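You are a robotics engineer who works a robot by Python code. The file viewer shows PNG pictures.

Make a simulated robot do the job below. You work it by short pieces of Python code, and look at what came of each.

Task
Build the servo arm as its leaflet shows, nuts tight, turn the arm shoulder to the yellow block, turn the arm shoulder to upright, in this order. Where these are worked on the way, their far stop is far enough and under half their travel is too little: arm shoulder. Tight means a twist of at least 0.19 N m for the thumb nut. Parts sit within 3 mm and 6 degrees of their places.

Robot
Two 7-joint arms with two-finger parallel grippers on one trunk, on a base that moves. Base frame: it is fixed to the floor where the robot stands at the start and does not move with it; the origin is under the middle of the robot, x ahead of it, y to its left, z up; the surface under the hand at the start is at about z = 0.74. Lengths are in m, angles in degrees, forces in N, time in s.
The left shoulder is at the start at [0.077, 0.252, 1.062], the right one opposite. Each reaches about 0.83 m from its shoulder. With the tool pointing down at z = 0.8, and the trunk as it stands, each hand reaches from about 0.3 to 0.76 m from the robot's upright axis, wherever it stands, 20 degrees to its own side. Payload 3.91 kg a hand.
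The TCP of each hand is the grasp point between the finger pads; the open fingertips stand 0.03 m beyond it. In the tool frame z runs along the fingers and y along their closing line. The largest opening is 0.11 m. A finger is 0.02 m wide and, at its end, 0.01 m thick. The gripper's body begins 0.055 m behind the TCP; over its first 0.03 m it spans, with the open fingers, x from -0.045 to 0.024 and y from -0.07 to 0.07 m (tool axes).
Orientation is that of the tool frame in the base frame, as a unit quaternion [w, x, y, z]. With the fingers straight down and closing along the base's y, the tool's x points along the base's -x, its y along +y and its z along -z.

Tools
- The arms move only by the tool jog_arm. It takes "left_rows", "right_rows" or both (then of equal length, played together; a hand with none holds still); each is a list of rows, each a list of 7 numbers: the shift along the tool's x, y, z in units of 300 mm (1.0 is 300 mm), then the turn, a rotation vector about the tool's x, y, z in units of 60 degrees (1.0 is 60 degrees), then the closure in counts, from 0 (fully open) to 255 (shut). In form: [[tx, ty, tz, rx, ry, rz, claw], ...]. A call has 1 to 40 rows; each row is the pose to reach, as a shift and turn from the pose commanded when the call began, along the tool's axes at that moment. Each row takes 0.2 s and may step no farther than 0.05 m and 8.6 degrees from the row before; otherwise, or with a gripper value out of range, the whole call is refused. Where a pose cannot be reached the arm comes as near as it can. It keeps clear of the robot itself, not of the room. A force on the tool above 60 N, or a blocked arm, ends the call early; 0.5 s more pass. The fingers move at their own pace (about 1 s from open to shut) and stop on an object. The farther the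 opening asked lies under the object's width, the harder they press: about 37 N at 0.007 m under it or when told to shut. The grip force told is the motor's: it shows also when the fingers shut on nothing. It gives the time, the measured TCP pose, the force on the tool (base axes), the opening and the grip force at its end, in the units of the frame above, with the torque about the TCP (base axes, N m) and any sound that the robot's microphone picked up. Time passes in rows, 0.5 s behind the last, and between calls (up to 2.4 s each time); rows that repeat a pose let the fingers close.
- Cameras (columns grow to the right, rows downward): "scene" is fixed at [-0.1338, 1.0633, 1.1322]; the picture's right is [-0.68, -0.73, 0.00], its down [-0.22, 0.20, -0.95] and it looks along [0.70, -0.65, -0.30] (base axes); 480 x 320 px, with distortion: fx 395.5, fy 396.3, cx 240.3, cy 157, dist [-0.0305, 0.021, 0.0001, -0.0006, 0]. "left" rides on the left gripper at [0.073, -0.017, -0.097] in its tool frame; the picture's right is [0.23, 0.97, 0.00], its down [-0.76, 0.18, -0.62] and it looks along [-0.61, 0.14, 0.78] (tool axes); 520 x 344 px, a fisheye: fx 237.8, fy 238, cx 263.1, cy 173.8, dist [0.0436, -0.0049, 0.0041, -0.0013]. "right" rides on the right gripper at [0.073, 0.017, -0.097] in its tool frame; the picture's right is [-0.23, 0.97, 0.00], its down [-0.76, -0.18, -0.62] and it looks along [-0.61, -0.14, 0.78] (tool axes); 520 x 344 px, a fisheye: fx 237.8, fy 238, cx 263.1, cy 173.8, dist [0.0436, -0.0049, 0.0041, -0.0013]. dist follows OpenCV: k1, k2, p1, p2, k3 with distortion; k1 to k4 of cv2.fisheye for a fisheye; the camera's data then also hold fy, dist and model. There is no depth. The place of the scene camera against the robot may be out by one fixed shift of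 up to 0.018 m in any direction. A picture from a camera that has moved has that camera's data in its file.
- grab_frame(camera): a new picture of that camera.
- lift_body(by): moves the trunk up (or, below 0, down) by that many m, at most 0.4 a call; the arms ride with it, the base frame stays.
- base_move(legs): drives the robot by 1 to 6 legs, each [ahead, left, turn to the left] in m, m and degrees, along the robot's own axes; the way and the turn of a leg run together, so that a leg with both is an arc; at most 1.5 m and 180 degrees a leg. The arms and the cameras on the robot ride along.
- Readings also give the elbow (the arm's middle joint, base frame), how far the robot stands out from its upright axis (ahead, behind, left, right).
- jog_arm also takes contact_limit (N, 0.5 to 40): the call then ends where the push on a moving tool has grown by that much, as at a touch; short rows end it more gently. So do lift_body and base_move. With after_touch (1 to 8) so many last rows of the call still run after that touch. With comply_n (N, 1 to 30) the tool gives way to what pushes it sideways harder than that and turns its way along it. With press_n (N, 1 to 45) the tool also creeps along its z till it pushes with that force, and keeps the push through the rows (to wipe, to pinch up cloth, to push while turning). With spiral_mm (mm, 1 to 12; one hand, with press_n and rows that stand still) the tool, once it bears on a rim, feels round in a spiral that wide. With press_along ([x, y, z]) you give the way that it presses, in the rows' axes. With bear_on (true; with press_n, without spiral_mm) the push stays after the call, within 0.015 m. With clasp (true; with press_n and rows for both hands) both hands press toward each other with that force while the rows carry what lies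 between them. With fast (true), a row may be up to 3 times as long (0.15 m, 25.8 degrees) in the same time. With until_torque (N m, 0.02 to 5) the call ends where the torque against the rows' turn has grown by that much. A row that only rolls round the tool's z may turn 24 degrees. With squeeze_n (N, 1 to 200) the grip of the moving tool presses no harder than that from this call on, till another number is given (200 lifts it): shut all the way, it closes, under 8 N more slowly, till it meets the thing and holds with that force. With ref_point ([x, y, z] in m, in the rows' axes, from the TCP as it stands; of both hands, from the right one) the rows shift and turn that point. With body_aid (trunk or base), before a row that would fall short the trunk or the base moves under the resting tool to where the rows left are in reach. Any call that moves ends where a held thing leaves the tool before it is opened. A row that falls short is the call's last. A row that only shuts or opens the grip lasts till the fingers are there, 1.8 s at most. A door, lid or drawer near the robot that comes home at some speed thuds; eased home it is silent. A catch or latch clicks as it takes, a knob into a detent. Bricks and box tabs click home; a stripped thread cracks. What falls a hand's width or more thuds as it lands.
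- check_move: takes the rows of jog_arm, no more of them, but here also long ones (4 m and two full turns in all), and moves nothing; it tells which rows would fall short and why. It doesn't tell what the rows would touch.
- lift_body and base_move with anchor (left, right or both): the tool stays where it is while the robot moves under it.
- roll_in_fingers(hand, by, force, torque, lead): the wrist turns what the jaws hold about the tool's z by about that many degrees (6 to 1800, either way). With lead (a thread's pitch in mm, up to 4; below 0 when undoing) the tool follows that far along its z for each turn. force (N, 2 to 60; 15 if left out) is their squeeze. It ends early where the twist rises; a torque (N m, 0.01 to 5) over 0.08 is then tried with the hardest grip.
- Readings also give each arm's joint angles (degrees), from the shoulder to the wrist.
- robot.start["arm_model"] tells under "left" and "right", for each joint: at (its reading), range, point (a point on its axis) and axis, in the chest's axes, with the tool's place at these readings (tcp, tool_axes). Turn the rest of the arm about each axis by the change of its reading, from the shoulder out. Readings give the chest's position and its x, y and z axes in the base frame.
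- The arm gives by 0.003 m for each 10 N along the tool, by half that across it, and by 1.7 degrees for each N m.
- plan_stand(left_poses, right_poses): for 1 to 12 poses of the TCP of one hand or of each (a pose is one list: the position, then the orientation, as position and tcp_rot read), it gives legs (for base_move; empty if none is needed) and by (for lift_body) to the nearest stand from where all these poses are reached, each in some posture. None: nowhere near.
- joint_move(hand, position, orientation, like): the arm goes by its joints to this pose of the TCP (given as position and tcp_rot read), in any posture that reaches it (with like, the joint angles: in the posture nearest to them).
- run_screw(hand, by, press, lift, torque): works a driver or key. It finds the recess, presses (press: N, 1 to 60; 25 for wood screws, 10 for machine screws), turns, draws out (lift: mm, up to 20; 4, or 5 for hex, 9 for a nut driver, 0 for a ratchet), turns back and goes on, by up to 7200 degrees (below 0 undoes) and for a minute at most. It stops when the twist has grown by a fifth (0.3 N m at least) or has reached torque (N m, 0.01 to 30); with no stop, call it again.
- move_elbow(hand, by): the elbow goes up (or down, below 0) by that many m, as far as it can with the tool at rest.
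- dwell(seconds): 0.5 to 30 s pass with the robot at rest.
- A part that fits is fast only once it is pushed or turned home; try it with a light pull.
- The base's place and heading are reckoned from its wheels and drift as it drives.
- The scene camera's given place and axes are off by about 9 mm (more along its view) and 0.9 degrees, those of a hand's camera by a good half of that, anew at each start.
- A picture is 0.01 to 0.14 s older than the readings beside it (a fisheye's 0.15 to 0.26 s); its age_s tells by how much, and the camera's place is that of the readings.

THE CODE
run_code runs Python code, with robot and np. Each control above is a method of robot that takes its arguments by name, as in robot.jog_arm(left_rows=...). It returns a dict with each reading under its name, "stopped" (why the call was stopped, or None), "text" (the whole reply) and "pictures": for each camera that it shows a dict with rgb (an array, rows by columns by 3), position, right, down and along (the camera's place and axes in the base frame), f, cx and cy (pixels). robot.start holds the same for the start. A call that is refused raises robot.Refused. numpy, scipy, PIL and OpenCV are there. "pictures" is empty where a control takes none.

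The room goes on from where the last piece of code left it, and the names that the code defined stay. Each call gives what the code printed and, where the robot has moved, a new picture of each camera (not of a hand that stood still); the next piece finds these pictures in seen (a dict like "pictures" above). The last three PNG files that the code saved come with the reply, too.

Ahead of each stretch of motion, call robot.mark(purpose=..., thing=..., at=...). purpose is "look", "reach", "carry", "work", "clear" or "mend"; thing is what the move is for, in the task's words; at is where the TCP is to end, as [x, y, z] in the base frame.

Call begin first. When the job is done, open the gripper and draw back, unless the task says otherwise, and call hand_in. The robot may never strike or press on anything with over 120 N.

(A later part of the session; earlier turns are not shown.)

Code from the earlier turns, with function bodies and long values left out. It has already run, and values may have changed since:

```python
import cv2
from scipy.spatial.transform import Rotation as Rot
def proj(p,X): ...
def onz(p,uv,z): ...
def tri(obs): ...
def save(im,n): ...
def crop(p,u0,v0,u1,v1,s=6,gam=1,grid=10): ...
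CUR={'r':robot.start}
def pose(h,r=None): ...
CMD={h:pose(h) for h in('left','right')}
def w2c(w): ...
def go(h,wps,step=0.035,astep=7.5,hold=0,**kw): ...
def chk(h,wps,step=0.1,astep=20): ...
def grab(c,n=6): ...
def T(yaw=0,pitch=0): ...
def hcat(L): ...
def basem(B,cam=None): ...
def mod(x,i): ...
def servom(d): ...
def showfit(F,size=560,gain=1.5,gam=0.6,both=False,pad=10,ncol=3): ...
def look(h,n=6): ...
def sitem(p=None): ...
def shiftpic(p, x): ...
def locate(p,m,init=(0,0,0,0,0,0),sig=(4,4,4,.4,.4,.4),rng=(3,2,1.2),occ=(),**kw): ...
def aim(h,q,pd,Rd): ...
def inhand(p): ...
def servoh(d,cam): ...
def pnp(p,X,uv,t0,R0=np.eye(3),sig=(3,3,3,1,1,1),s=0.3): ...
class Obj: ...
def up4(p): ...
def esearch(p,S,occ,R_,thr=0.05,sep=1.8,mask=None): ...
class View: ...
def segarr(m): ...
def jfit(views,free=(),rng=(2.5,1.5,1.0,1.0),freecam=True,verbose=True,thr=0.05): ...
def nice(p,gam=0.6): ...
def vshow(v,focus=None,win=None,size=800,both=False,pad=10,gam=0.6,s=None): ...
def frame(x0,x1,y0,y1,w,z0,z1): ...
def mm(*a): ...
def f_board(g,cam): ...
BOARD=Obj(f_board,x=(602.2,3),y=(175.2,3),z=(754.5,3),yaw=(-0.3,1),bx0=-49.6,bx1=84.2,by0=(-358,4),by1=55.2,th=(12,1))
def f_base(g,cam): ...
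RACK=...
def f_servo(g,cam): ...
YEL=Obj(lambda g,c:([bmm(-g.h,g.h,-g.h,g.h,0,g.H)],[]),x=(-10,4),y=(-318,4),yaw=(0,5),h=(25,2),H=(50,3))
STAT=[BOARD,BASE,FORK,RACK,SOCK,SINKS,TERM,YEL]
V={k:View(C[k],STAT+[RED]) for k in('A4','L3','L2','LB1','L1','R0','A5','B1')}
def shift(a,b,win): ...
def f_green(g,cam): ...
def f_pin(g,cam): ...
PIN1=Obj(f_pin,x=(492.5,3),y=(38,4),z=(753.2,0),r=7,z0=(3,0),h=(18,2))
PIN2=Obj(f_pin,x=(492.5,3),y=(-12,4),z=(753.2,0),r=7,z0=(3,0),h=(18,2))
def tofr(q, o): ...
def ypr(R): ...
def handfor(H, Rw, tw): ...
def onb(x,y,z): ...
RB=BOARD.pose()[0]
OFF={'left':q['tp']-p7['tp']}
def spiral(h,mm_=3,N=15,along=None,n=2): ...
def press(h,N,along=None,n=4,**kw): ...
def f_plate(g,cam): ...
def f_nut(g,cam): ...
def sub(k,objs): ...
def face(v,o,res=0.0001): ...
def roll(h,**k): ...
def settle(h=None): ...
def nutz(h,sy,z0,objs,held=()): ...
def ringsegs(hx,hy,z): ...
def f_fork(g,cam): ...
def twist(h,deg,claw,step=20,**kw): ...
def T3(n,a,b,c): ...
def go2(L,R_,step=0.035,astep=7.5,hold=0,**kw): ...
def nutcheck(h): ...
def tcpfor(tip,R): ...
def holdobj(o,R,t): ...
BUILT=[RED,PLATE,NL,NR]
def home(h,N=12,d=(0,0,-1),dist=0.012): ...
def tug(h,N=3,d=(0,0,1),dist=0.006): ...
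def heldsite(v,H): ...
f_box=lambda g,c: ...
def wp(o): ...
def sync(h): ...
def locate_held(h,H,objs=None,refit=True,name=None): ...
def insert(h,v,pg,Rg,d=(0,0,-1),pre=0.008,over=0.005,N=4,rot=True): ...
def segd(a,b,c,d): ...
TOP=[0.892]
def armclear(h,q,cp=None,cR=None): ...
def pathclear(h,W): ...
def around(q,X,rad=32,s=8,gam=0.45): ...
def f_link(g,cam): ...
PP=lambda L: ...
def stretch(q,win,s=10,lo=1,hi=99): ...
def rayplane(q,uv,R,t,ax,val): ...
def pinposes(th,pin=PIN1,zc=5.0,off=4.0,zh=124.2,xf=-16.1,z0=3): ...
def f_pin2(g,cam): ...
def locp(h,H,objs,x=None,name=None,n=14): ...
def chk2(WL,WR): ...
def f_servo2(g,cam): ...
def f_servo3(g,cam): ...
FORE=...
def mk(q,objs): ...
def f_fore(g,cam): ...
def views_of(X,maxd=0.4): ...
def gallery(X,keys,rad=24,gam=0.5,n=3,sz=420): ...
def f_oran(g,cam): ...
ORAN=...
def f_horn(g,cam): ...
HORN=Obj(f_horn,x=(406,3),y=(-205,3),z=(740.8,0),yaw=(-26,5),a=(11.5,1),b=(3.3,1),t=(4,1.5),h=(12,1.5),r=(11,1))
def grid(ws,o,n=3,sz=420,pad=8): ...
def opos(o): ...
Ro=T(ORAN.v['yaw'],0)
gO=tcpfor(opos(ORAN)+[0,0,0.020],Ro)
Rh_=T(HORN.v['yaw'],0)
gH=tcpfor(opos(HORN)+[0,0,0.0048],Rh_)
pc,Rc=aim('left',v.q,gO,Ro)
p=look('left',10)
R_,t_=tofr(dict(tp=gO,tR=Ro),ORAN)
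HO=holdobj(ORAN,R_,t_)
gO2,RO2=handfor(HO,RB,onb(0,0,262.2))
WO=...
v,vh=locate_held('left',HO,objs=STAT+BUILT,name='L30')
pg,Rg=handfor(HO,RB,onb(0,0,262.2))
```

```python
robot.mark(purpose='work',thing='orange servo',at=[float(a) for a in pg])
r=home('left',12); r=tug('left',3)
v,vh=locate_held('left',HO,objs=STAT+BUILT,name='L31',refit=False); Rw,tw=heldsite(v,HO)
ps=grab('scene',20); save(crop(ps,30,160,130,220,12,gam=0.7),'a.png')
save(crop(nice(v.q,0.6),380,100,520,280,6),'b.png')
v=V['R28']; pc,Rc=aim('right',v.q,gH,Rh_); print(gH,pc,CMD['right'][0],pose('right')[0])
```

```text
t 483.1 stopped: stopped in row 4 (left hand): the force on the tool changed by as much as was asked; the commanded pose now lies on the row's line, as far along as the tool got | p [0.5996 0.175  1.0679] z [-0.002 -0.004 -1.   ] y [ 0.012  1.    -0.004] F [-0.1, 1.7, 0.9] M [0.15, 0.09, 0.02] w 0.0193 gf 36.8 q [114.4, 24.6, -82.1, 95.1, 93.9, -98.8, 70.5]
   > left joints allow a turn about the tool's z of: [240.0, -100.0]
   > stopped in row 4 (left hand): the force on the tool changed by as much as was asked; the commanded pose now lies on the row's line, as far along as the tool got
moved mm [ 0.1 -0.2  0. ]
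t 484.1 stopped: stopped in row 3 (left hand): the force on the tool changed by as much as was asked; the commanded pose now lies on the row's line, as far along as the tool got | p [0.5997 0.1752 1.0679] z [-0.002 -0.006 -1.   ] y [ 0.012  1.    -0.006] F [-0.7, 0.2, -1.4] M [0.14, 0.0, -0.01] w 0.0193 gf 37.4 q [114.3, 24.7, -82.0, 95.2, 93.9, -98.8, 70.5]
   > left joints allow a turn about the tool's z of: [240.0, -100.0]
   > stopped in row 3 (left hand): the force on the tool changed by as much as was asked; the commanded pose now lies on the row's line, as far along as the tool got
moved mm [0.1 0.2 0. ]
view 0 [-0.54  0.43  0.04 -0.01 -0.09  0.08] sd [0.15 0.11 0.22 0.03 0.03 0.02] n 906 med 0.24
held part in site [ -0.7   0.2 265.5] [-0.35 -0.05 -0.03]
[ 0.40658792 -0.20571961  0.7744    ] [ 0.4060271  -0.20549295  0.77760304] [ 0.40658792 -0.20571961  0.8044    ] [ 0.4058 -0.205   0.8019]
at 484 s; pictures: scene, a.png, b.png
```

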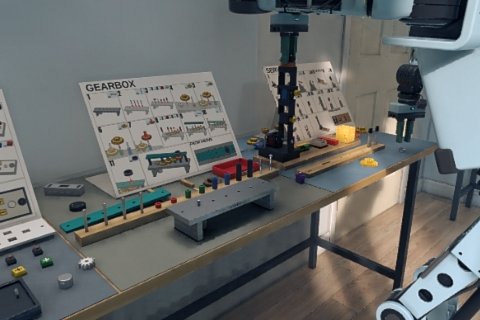

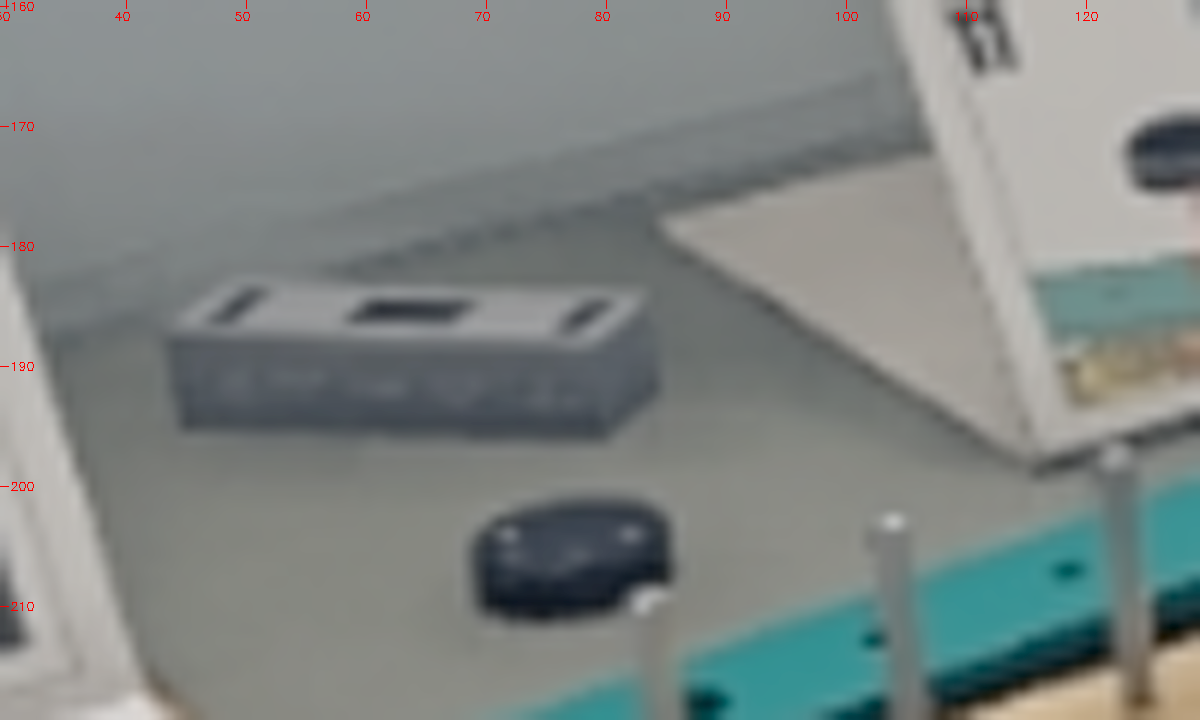

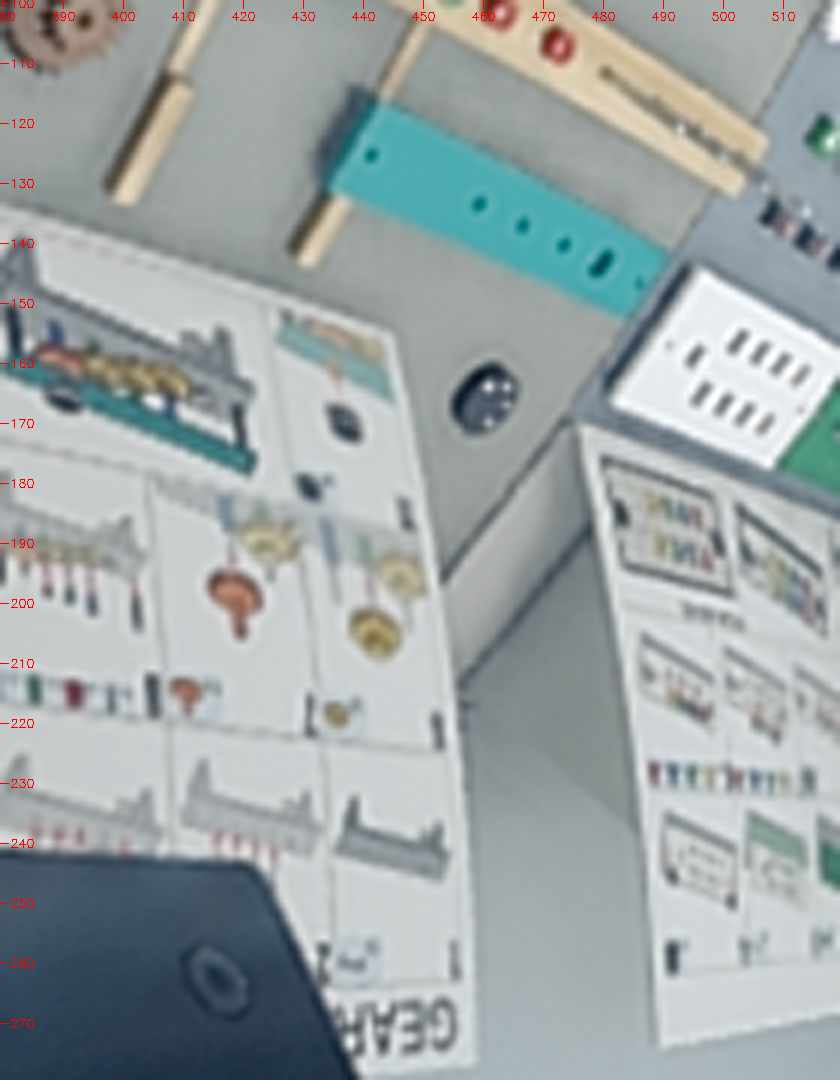

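```python
ORAN.parent=BOARD; ORAN.set(x=(0,.5),y=(0,.3),z=(265,1),yaw=(0,.3)); BUILT.append(ORAN); TOP[0]=1.065
robot.mark(purpose='reach',thing='horn',at=[float(a) for a in gH])
r=go('right',[(pc+[0,0,0.008],Rc,w2c(0.018),0.02),(pc,Rc,None,0.008)],hold=2)
p=look('right',10); v=View(p,[HORN,RACK,BOARD,YEL],sig=(1.5,1.5,1.5,.25,.25,.25),x=V['R28'].x); jfit([v],rng=(3,2,1.5,1)); V['R29']=v
print('err mm',np.round((v.q['tp']-gH)*1e3,1))
save(vshow(v,focus=[HORN],both=True,pad=20),'b.png')
```

```text
t 485.0 stopped: None | p [ 0.4041 -0.2059  0.7767] z [-0.001  0.006 -1.   ] y [0.433 0.901 0.005] F [0.3, -0.3, -0.7] M [-0.02, -0.01, -0.04] w 0.0182 gf 0.1 q [98.6, 63.8, -123.7, 127.9, -125.6, 59.9, -79.0]
   > right joints allow a turn about the tool's z of: [260.0, -100.0]
view 0 [ 1.31 -0.24 -3.44 -0.14 -0.23 -0.22] sd [0.21 0.41 0.45 0.1  0.11 0.11] n 206 med 0.12
err mm [0.3 0.2 0.7]
at 485 s; pictures: scene, right, b.png
```

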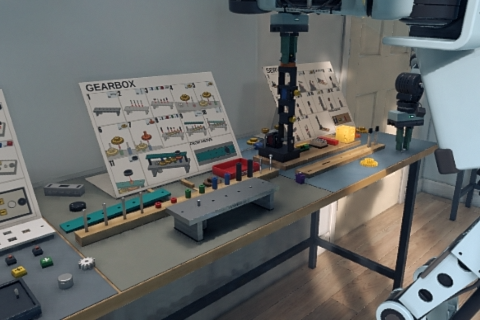

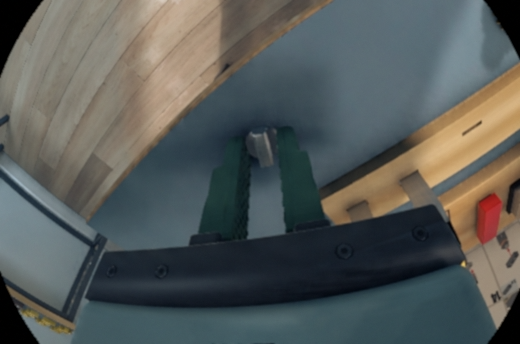

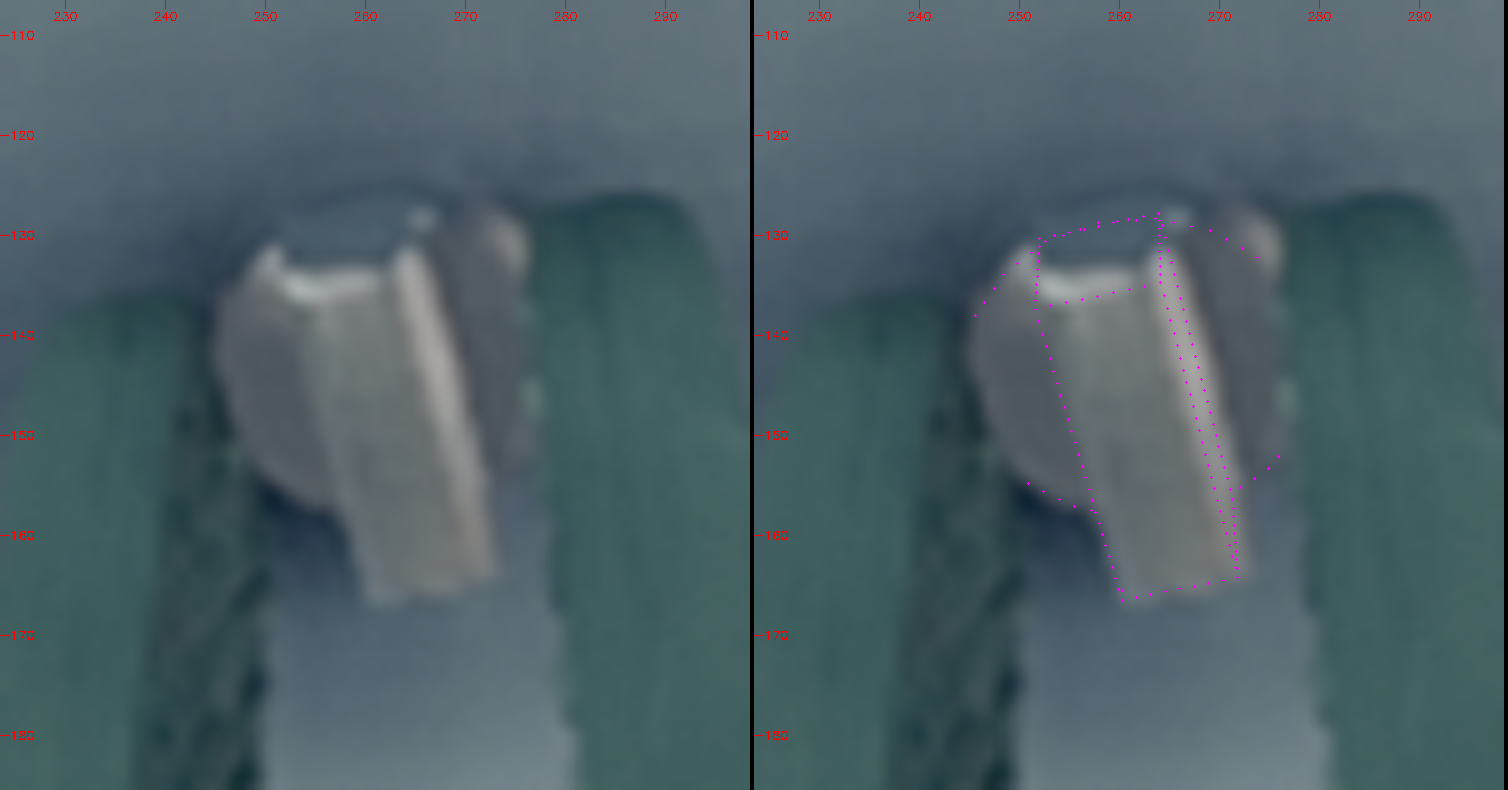

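```python
pc,Rc=CMD['right']
r=go('right',[(pc+[0,0,-0.001],Rc,w2c(0.013),0.002),(pc+[0,0,-0.005],Rc,None,0.002)],contact_limit=2)
pc,Rc=CMD['right']
r=go('right',[(pc,Rc,255)],squeeze_n=12)
r=go('right',[(pc,Rc,255)],squeeze_n=32,hold=1)
p=look('right',12); v=View(p,[RACK,BOARD,YEL],sig=(1.5,1.5,1.5,.25,.25,.25),x=V['R29'].x); jfit([v],rng=(3,2,1.5,1)); V['R30']=v
R_,t_=tofr(v.q,HORN); HH=holdobj(HORN,R_,t_); print(HH.v)
vh=View(inhand(p),[HH]); save(vshow(vh,focus=[HH],both=True,pad=15),'b.png')
```

```text
t 486.2 stopped: stopped in row 3 (right hand): the force on the tool changed by as much as was asked; the commanded pose now lies on the row's line, as far along as the tool got | p [ 0.4049 -0.205   0.7743] z [-0.003  0.005 -1.   ] y [0.433 0.901 0.003] F [0.5, 0.6, -0.5] M [-0.02, 0.02, -0.01] w 0.0124 gf 0.1 q [98.3, 63.6, -123.6, 127.7, -125.8, 59.8, -78.9]
   > right joints allow a turn about the tool's z of: [260.0, -100.0]
   > stopped in row 3 (right hand): the force on the tool changed by as much as was asked; the commanded pose now lies on the row's line, as far along as the tool got
t 486.7 stopped: None | p [ 0.405  -0.205   0.7744] z [-0.001  0.006 -1.   ] y [0.433 0.901 0.005] F [0.5, -0.1, 0.5] M [-0.02, -0.01, -0.01] w 0.0072 gf 17.2 q [98.3, 63.6, -123.6, 127.7, -125.8, 59.8, -78.9]
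   > right joints allow a turn about the tool's z of: [260.0, -100.0]
t 487.2 stopped: None | p [ 0.4049 -0.2051  0.7744] z [-0.001  0.006 -1.   ] y [0.433 0.901 0.005] F [0.3, 0.2, 0.5] M [0.01, -0.01, 0.01] w 0.0068 gf 32.0 q [98.3, 63.7, -123.6, 127.7, -125.8, 59.8, -78.9]
   > right joints allow a turn about the tool's z of: [260.0, -100.0]
view 0 [ 1.83 -1.07 -1.51 -0.13 -0.37 -0.28] sd [0.39 0.73 0.75 0.15 0.14 0.15] n 175 med 0.11
{'x': -0.7829174645269943, 'y': 0.002644731067747988, 'z': -32.55975768999378, 'yaw': 0.0, 'a': 10.683168272252491, 'b': 3.6764586097094085, 't': 3.7675067159129667, 'h': 12.249895516983777, 'r': 10.916337278585738, 'pitch': 0.15, 'roll': -0.18}
at 487 s; pictures: scene, right, b.png
```

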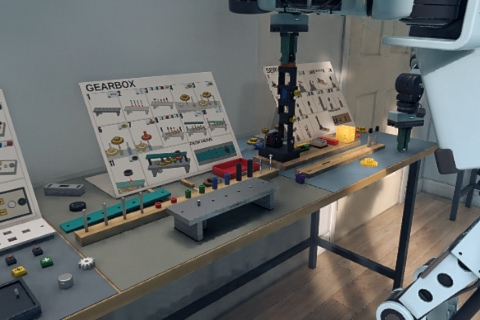

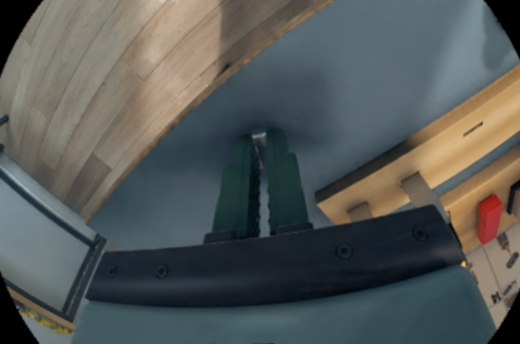

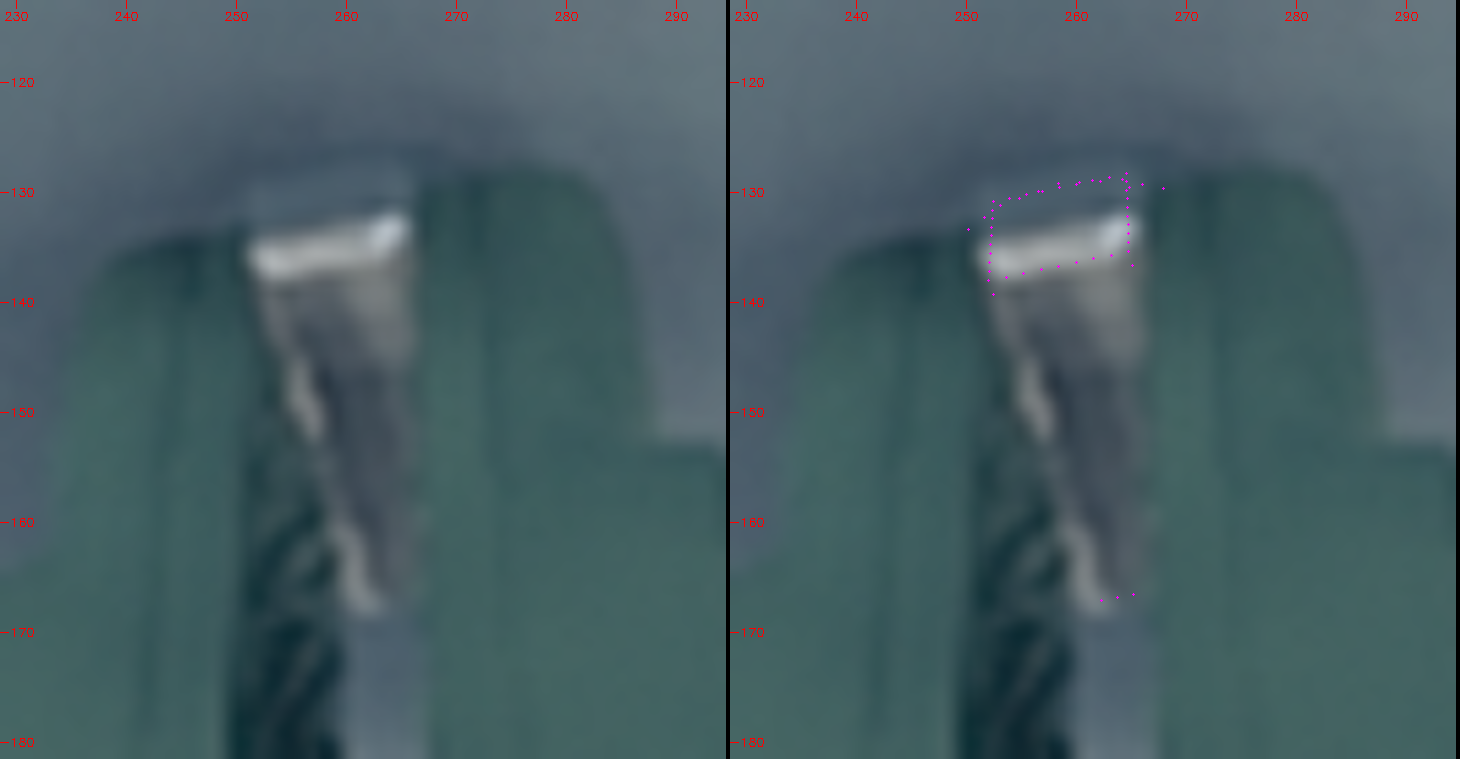

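```python
ps=grab('scene',30); print([k for k in V if k[0] not in 'LRAB'])
ps.setdefault('tp',ps['position']); ps.setdefault('tR',np.eye(3)); ps.setdefault('w',0)
print(ps.keys())
```

```text
[]
dict_keys(['position', 'right', 'down', 'along', 'f', 'cx', 'cy', 'fy', 'dist', 'model', 'age_s', 'rgb', 'f32', 'tp', 'tR', 'w'])
at 487 s; pictures: none, as the robot has not moved
```

```python
q=V['L31'].q
pairs=[('knob',(460.3,166.3),(77.3,204.0),0.755),('leafBL',(445,155),(116,198.5),0.742),('jogBR',(476.5,169.5),(41,215.5),0.742)]
for n,a,b,z in pairs: print(n,np.round(onz(q,[a],z),4),np.round(onz(ps,[b],z),4))
print('tri leaflet top left',tri([(q,(458.5,276.5)),(ps,(79.5,83))]))
bot=onz(ps,[(44.5,195.3),(80,196),(84.3,192.3)],0.7408); print(bot)
for z in(0.758,0.762,0.766): print(z,np.round(onz(ps,[(43.5,187),(78.5,188.2),(84,183.5),(49,182.5)],z),4).tolist())
print('gearbox leaflet foot',onz(ps,[(116,198.5),(84.5,178)],0.741))
print('table back edge',onz(ps,[(34,188),(84,176.5)],0.741))
print('jog top right', [np.round(onz(q,[(489.5,273.5)],z),3) for z in(0.98,1.02)],[np.round(onz(q,[(458.5,276.5)],z),3) for z in(0.98,1.02)])
print('jog foot',onz(q,[(455.5,213.5),(453,196)],0.741))
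print('table legs',onz(ps,[(317,300),(399,285)],0.0), onz(ps,[(140,318),(310,213),(420,152)],0.741))
save(crop(ps,240,120,480,320,5,gam=0.6,grid=20),'a.png')
```

```text
knob [[0.7089 0.7609 0.755 ]] [[0.7364 0.7649 0.755 ]]
leafBL [[0.6975 0.6903 0.742 ]] [[0.7337 0.6711 0.742 ]]
jogBR [[0.7073 0.8642 0.742 ]] [[0.7598 0.8396 0.742 ]]
tri leaflet top left (array([0.84643084, 0.68254385, 1.01169024]), [4.5, 4.5])
[[0.87946743 0.79382464 0.7408    ]
 [0.81328227 0.72930395 0.7408    ]
 [0.82977623 0.71139889 0.7408    ]]
0.758 [[0.8937, 0.7893, 0.758], [0.8241, 0.7266, 0.758], [0.8469, 0.703, 0.758], [0.9173, 0.7679, 0.758]]
0.762 [[0.8827, 0.7922, 0.762], [0.8139, 0.7302, 0.762], [0.8364, 0.7069, 0.762], [0.906, 0.771, 0.762]]
0.766 [[0.8717, 0.7951, 0.766], [0.8036, 0.7338, 0.766], [0.8259, 0.7107, 0.766], [0.8948, 0.7742, 0.766]]
gearbox leaflet foot [[0.73596894 0.67008044 0.741     ]
 [0.93278637 0.66810585 0.741     ]]
table back edge [[0.95013859 0.79781768 0.741     ]
 [0.94586376 0.6641423  0.741     ]]
jog top right [array([[0.913, 0.974, 0.98 ]]), array([[0.829, 0.799, 1.02 ]])] [array([[0.901, 0.772, 0.98 ]]), array([[0.82, 0.64, 1.02]])]
jog foot [[0.89150052 0.9416714  0.741     ]
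 [0.82053775 0.85004418 0.741     ]]
table legs [[ 0.71391249 -0.20134007  0.        ]
 [ 0.5124385  -0.57270698  0.        ]] [[ 0.30950161  0.84569636  0.741     ]
 [ 0.35603267  0.38557121  0.741     ]
 [ 0.39128953 -0.28340168  0.741     ]]
at 487 s; pictures: a.png
```

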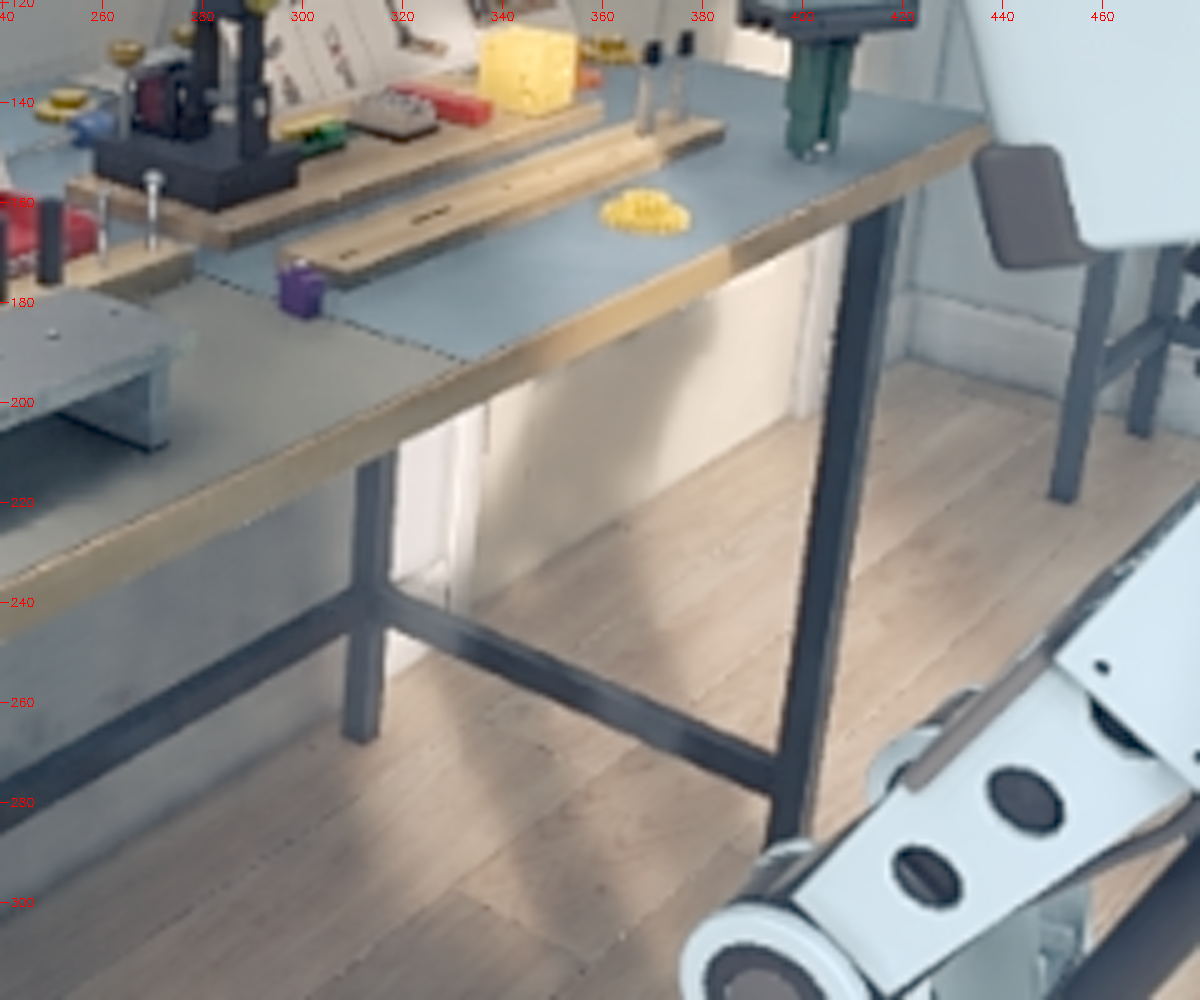

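```python
from scipy.optimize import least_squares
P3=np.array([(0.6975,0.6903,0.742),(0.7073,0.8642,0.742),(0.7089,0.7609,0.757),(0.464,0.274,0.765),onb(-30,0,124.3),(0.4066,-0.2057,0.748),(0.4908,-0.1798,0.815),(0.4913,-0.1346,0.815),onb(-43,0,203.2)])
save(hcat([crop(ps,270,55,320,135,9,gam=0.6),crop(ps,60,70,100,150,9,gam=0.8)]),'a.png')
P2=np.array([(116,198.5),(41,215.5),(77.3,204),(300,175),(292,119.3),(403,149.5),(376.5,126),(370,128),(296,93)])
def movecam(p,x):
    q=dict(p); R=Rot.from_rotvec(np.radians(x[3:])).as_matrix(); q['position']=p['position']+x[:3]*1e-3
    for k in('right','down','along'): q[k]=R@np.array(p[k])
    return q
s=least_squares(lambda x:np.r_[(proj(movecam(ps,x),P3[:8])-P2[:8]).ravel(),x[:3]/15,x[3:]/1.0],np.zeros(6)); print(s.x,np.round(s.fun[:16],1))
sc=movecam(ps,s.x); print(proj(sc,P3[8:]))
bot=onz(sc,[(44.5,195.3),(80,196),(84.3,192.3)],0.7408); print(bot)
for z in(0.758,0.762,0.766): print(z,np.round(onz(sc,[(43.5,187),(78.5,188.2),(84,183.5),(49,182.5)],z),4).tolist())
print('gearbox leaflet foot',onz(sc,[(116,198.5),(84.5,178)],0.741))
print('table back edge',onz(sc,[(34,188),(84,176.5)],0.741))
print('leaflet top left',tri([(q,(458.5,276.5)),(sc,(79.5,83))]))
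print('table front',onz(sc,[(140,303),(333,191.5),(436,142)],0.741))
print(CUR['r']['stands out'],CUR['r']['chest position'])
```

```text
[-26.21698859   1.31432561   0.80399482   0.3957473    0.25236392   0.38080423] [-1.8  0.3 -3.5  4.   5.7 -4.2 -1.2 -1.4  1.5  0.5 -1.2 -0.5  0.7  0.6  0.3  0.7]
[[298.03307309  93.41507497]]
[[0.83928982 0.80818671 0.7408    ]
 [0.77407415 0.74425061 0.7408    ]
 [0.78998214 0.72687525 0.7408    ]]
0.758 [[0.8525, 0.8039, 0.758], [0.7841, 0.7418, 0.758], [0.806, 0.719, 0.758], [0.8752, 0.7832, 0.758]]
0.762 [[0.8417, 0.8067, 0.762], [0.774, 0.7453, 0.762], [0.7957, 0.7227, 0.762], [0.8642, 0.7862, 0.762]]
0.766 [[0.8309, 0.8095, 0.766], [0.7639, 0.7487, 0.766], [0.7854, 0.7263, 0.766], [0.8531, 0.7892, 0.766]]
gearbox leaflet foot [[0.69808831 0.68543155 0.741     ]
 [0.88977175 0.68561246 0.741     ]]
table back edge [[0.90819292 0.81276784 0.741     ]
 [0.90243247 0.68188167 0.741     ]]
leaflet top left (array([0.8464593 , 0.68313167, 1.00694997]), [0.1, 0.1])
table front [[ 0.30941473  0.83758801  0.741     ]
 [ 0.36158164  0.26122625  0.741     ]
 [ 0.3717939  -0.40694809  0.741     ]]
[0.537, 0.28, 0.431, 0.614] [0.1394, 0.0896, 1.1941]
at 487 s; pictures: a.png
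```

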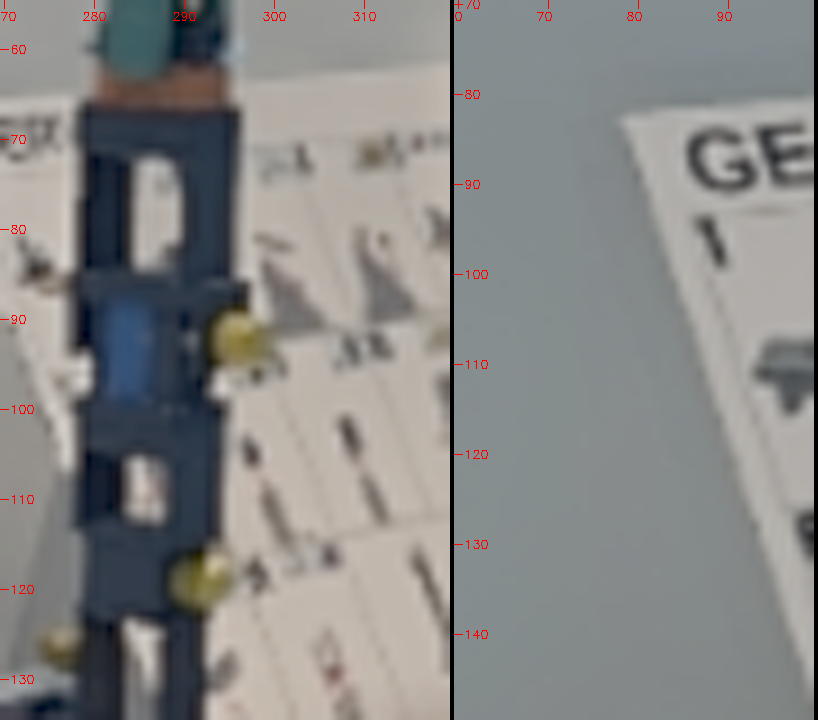

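```python
gH2,RH2=handfor(HH,RB,onb(-9.9,0,304)); print(gH2)
pl_,Rl_=CMD['left']; pc,Rc=CMD['right']
WL=[(pl_+[0,0,0.04],None,None,0.02),([0.585,0.28,1.11],T(0,8),w2c(0.05)),([0.55,0.42,1.06],T(0,20),None)]
WR=[(pc+[0,0,0.025],Rc,None,0.015),([0.44,-0.14,0.93],T(-15,0),None),([0.53,0.03,1.085],RH2,None),(gH2+[-0.012,-0.035,0.028],RH2,None),(gH2+[0,0,0.015],RH2,None,0.02)]
if chk2(WL,WR+[(gH2,RH2,None)]):
    robot.mark(purpose='clear',thing='orange servo',at=[float(a) for a in WL[0][0]])
    r=go('left',[(pl_,None,w2c(0.036))],hold=1)
    robot.mark(purpose='carry',thing='horn',at=[float(a) for a in gH2])
    r=go2(WL,WR,hold=2)
    v,vh=locate_held('right',HH,objs=STAT+BUILT,name='R31',refit=False); heldsite(v,HH)
    save(vshow(v,focus=[HH,ORAN,PIN2],both=True,pad=20),'b.png'); save(vshow(vh,focus=[HH],both=True,pad=15),'a.png')
    L32=look('left',12); save(cv2.resize(nice(L32,0.6)['rgb'],None,fx=2,fy=2,interpolation=cv2.INTER_CUBIC),'c.png')
```

```text
[0.59196019 0.17460531 1.09192915]
every row is in reach
t 488.0 stopped: None | p [0.5996 0.1752 1.068 ] z [-0.002 -0.006 -1.   ] y [ 0.012  1.    -0.006] F [-0.4, 0.1, 1.4] M [-0.01, 0.0, 0.01] w 0.0362 gf 0.0 q [114.3, 24.7, -81.9, 95.2, 93.8, -98.8, 70.5]
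   > left joints allow a turn about the tool's z of: [240.0, -100.0]
t 492.8 stopped: None | p [0.5481 0.419  1.0606] z [ 0.343  0.004 -0.939] y [-0.003  1.     0.004] F [0.3, -0.1, 1.0] M [0.01, 0.01, 0.0] w 0.0504 gf 0.0 q [111.2, 72.8, -80.3, 127.4, 79.6, -86.3, 54.6]
   > left joints allow a turn about the tool's z of: [220.0, -110.0]
   > right joints allow a turn about the tool's z of: [230.0, -60.0]
t 492.8 stopped: None | p [0.5921 0.1746 1.1064] z [ 0.002  0.004 -1.   ] y [0.002 1.    0.004] F [-0.2, -0.4, -0.6] M [0.02, 0.0, 0.0] w 0.0068 gf 31.5 q [127.2, -4.0, -93.3, 69.2, -73.4, 91.6, -107.1]
   > left joints allow a turn about the tool's z of: [220.0, -110.0]
   > right joints allow a turn about the tool's z of: [230.0, -60.0]
view 0 [ 0.6   1.51  1.59  0.05 -0.04  0.01] sd [0.18 0.14 0.25 0.03 0.03 0.02] n 1005 med 0.13
held part in site [ -8.9   1.2 319.2] [-0.    0.16 -0.08]
at 493 s; pictures: scene, right, left, b.png, a.png, c.png
```

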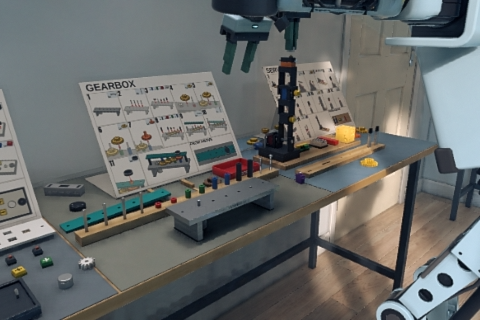

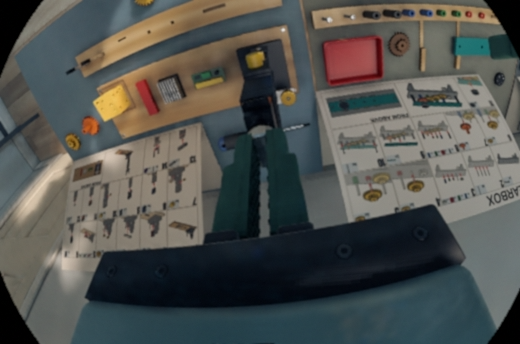

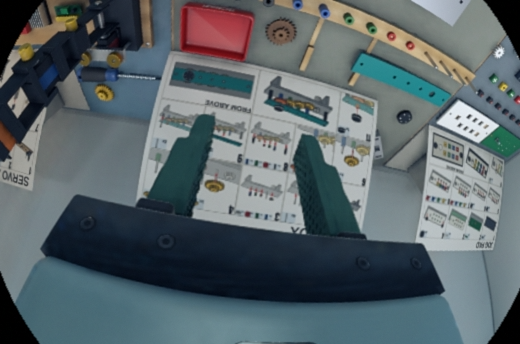

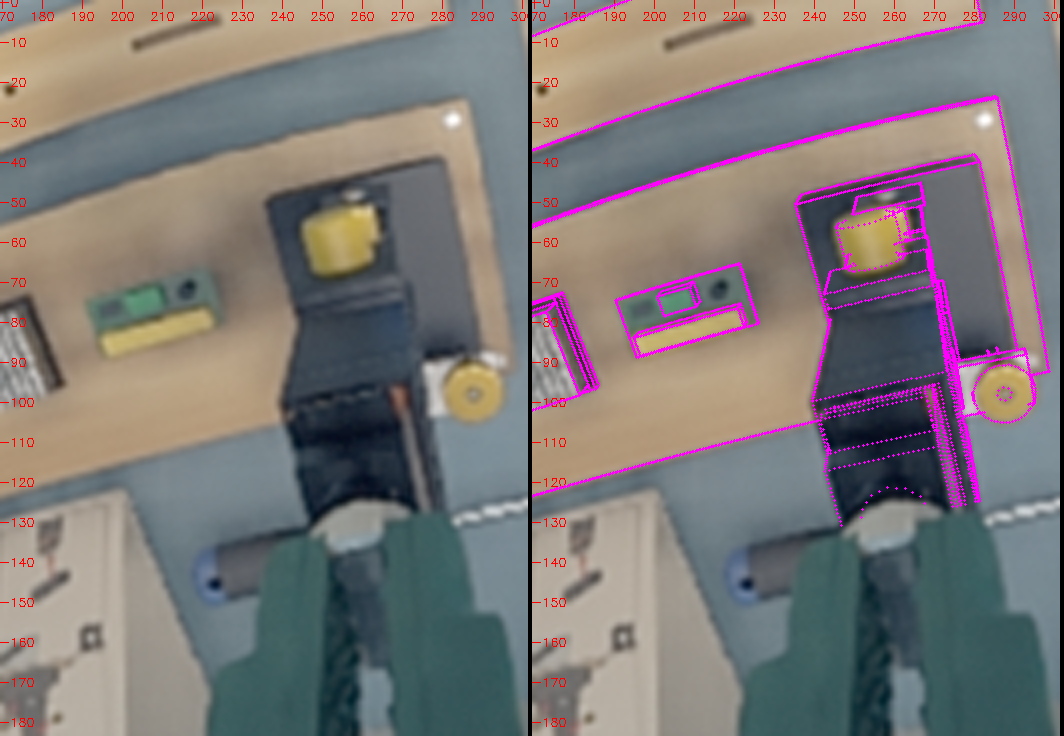

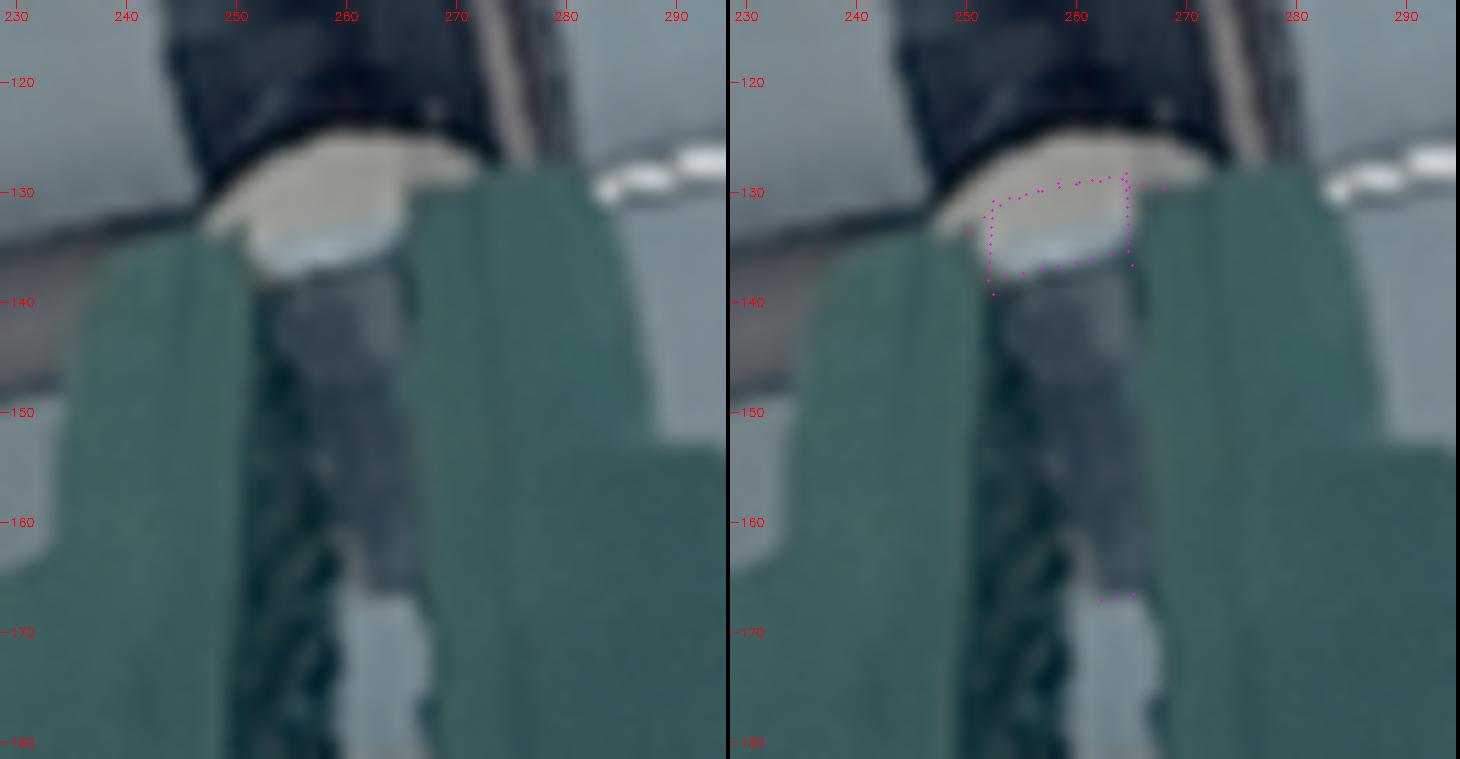

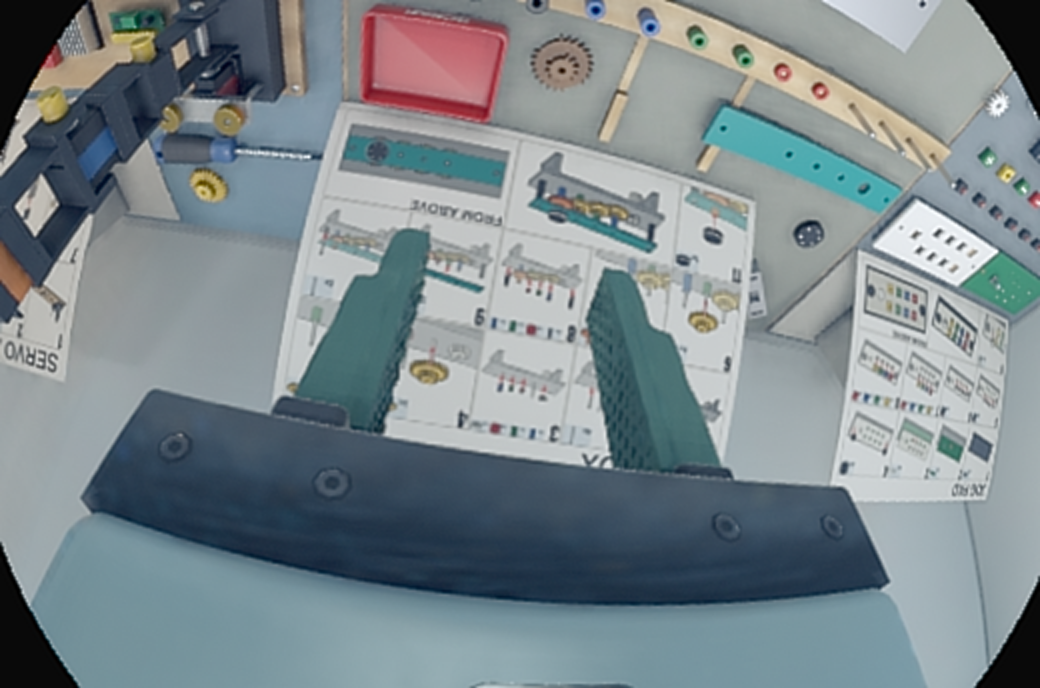

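```python
pg,Rg=handfor(HH,RB,onb(-9.9,0,304))
r=insert('right',v,pg,Rg,pre=0.009,over=0.006,N=4)
```

```text
t 494.5 stopped: stopped in row 6 (right hand): the force on the tool changed by as much as was asked; the commanded pose now lies on the row's line, as far along as the tool got | p [0.5914 0.1736 1.0982] z [ 0.002  0.004 -1.   ] y [0.004 1.    0.004] F [0.3, 0.7, 1.1] M [-0.01, -0.03, -0.03] w 0.0068 gf 31.6 q [126.4, -3.6, -93.6, 70.2, -74.0, 90.8, -106.6]
   > right joints allow a turn about the tool's z of: [260.0, -60.0]
   > stopped in row 6 (right hand): the force on the tool changed by as much as was asked; the commanded pose now lies on the row's line, as far along as the tool got
from goal mm [0.4 0.2 7. ]
at 495 s; pictures: scene, right
```

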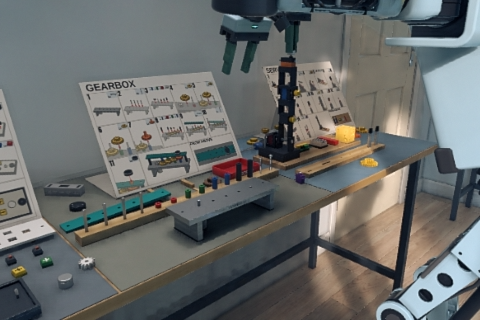

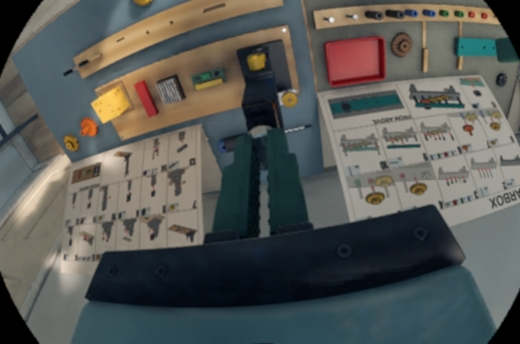

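```python
v,vh=locate_held('right',HH,objs=STAT+BUILT,name='R32',refit=False); heldsite(v,HH)
w=View(v.p,[FORE,ORAN,PIN2],x=v.x,held=[HH],sig=(1,1,.5,.05,.05,.05)); jfit([w],rng=(2,1.5,1,1),thr=0.03); heldsite(w,HH)
save(vshow(w,win=(230,80,295,175),both=True,gam=0.4,size=900),'b.png')
ps=grab('scene',30); save(crop(ps,272,35,312,75,20,gam=0.6),'a.png')
```

```text
view 0 [ 0.38 -0.36  0.43  0.09 -0.13  0.08] sd [0.19 0.13 0.25 0.03 0.03 0.02] n 952 med 0.13
held part in site [ -9.7  -0.7 311.3] [-0.03 -0.01  0.04]
view 0 [ 0.39 -0.44  0.39  0.09 -0.13  0.1 ] sd [0.23 0.18 0.38 0.05 0.05 0.05] n 145 med 0.37
held part in site [ -9.7  -0.8 311.2] [-0.03 -0.01  0.06]
at 495 s; pictures: b.png, a.png
```

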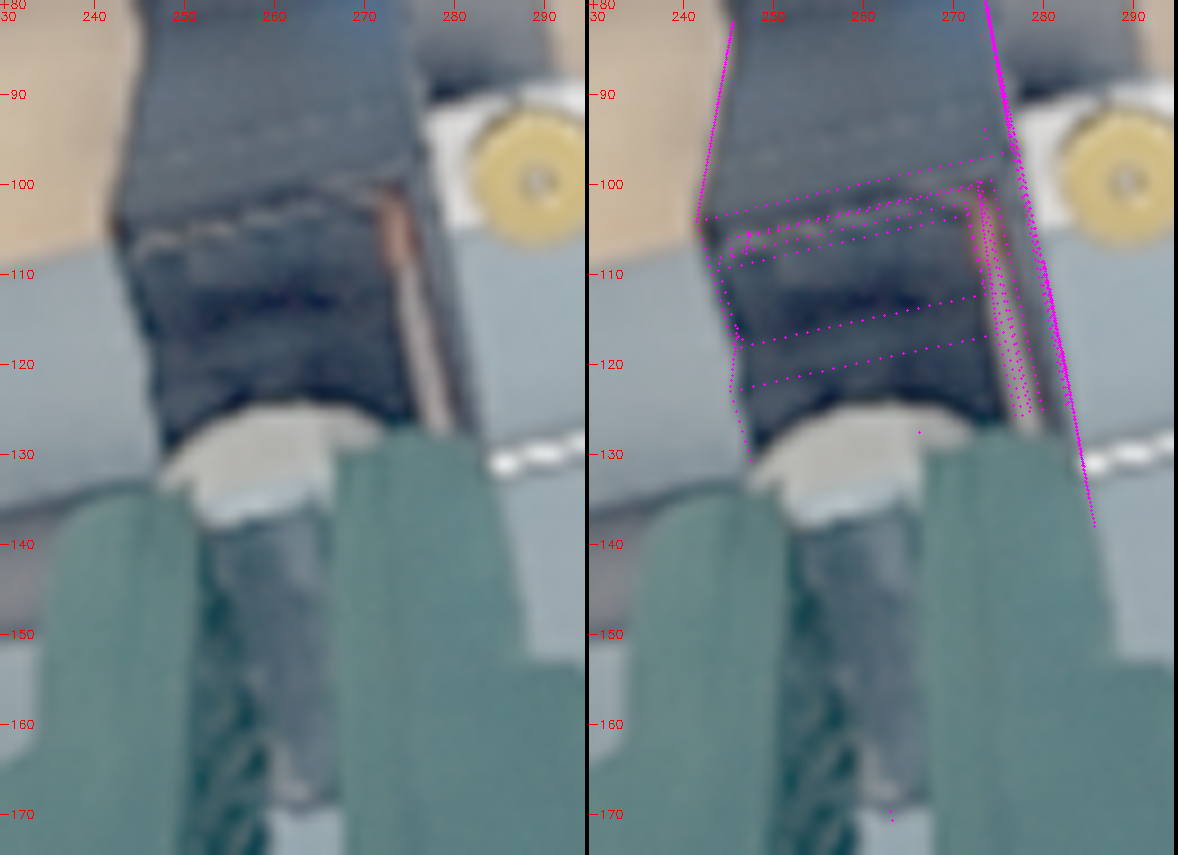

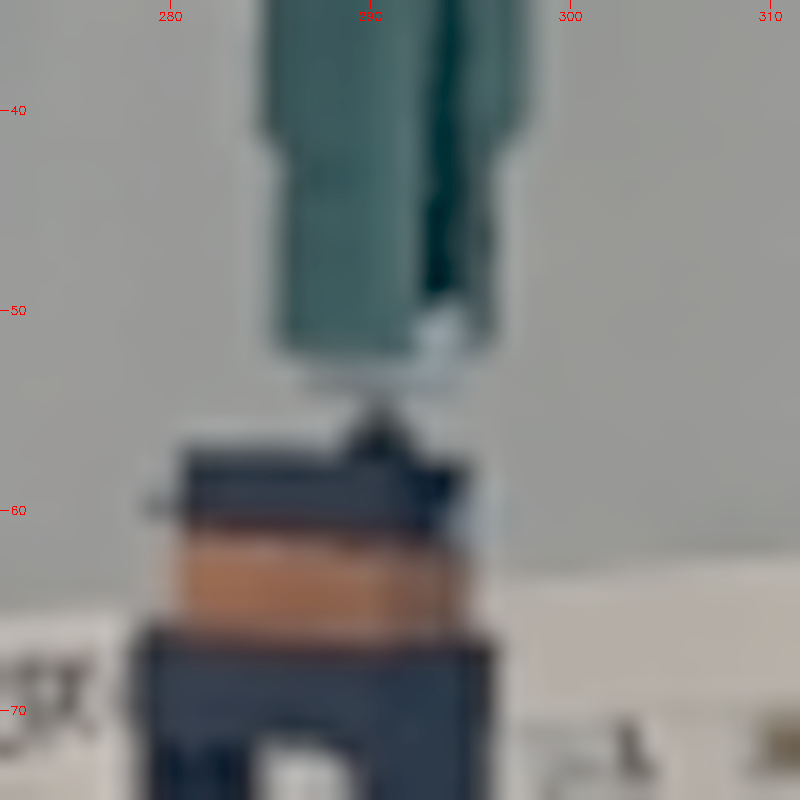

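```python
robot.mark(purpose='work',thing='horn',at=[float(a) for a in pg])
pc,Rc=CMD['right']
r=go('right',[(pc+[0,0.0011,-0.001],Rc,None,0.002),(pc+[0,0.0011,-0.012],Rc,None,0.003)],contact_limit=5)
print('from goal',np.round((pose('right')[0]+OFF['right']-pg)*1e3,1))
if 'snap' not in r['text'] and (pose('right')[0]+OFF['right']-pg)[2]>0.0055:
    r=spiral('right',2,10)
    print('from goal',np.round((pose('right')[0]+OFF['right']-pg)*1e3,1))
```

```text
t 495.7 stopped: stopped in row 3 (right hand): the force on the tool changed by as much as was asked; the commanded pose now lies on the row's line, as far along as the tool got | p [0.5921 0.1754 1.0984] z [ 0.002  0.004 -1.   ] y [0.002 1.    0.004] F [0.2, -0.3, -0.2] M [0.0, 0.01, -0.02] w 0.0068 gf 31.8 q [126.4, -3.8, -93.6, 70.0, -74.0, 90.9, -106.6]
   > right joints allow a turn about the tool's z of: [250.0, -60.0]
   > stopped in row 3 (right hand): the force on the tool changed by as much as was asked; the commanded pose now lies on the row's line, as far along as the tool got
from goal [0.9 1.  7.5]
t 497.8 stopped: stopped in row 2 (right hand): it sank and bears again, or is held from two sides; the commanded pose is now the measured one | p [0.5922 0.1753 1.0932] z [-0.006  0.    -1.   ] y [ 0.004  1.    -0.   ] F [-0.5, -0.4, 0.9] M [0.01, 0.04, -0.01] w 0.0068 gf 31.9 q [125.9, -3.9, -93.7, 69.9, -74.2, 90.8, -106.5]
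   > right joints allow a turn about the tool's z of: [250.0, -60.0]
   > the right tool went since the first touch: [0.0001, 0.0, -0.0007]
   > heard: snap
   > stopped in row 2 (right hand): it sank and bears again, or is held from two sides; the commanded pose is now the measured one
from goal [1.  0.9 2.3]
at 498 s; pictures: scene, right
```

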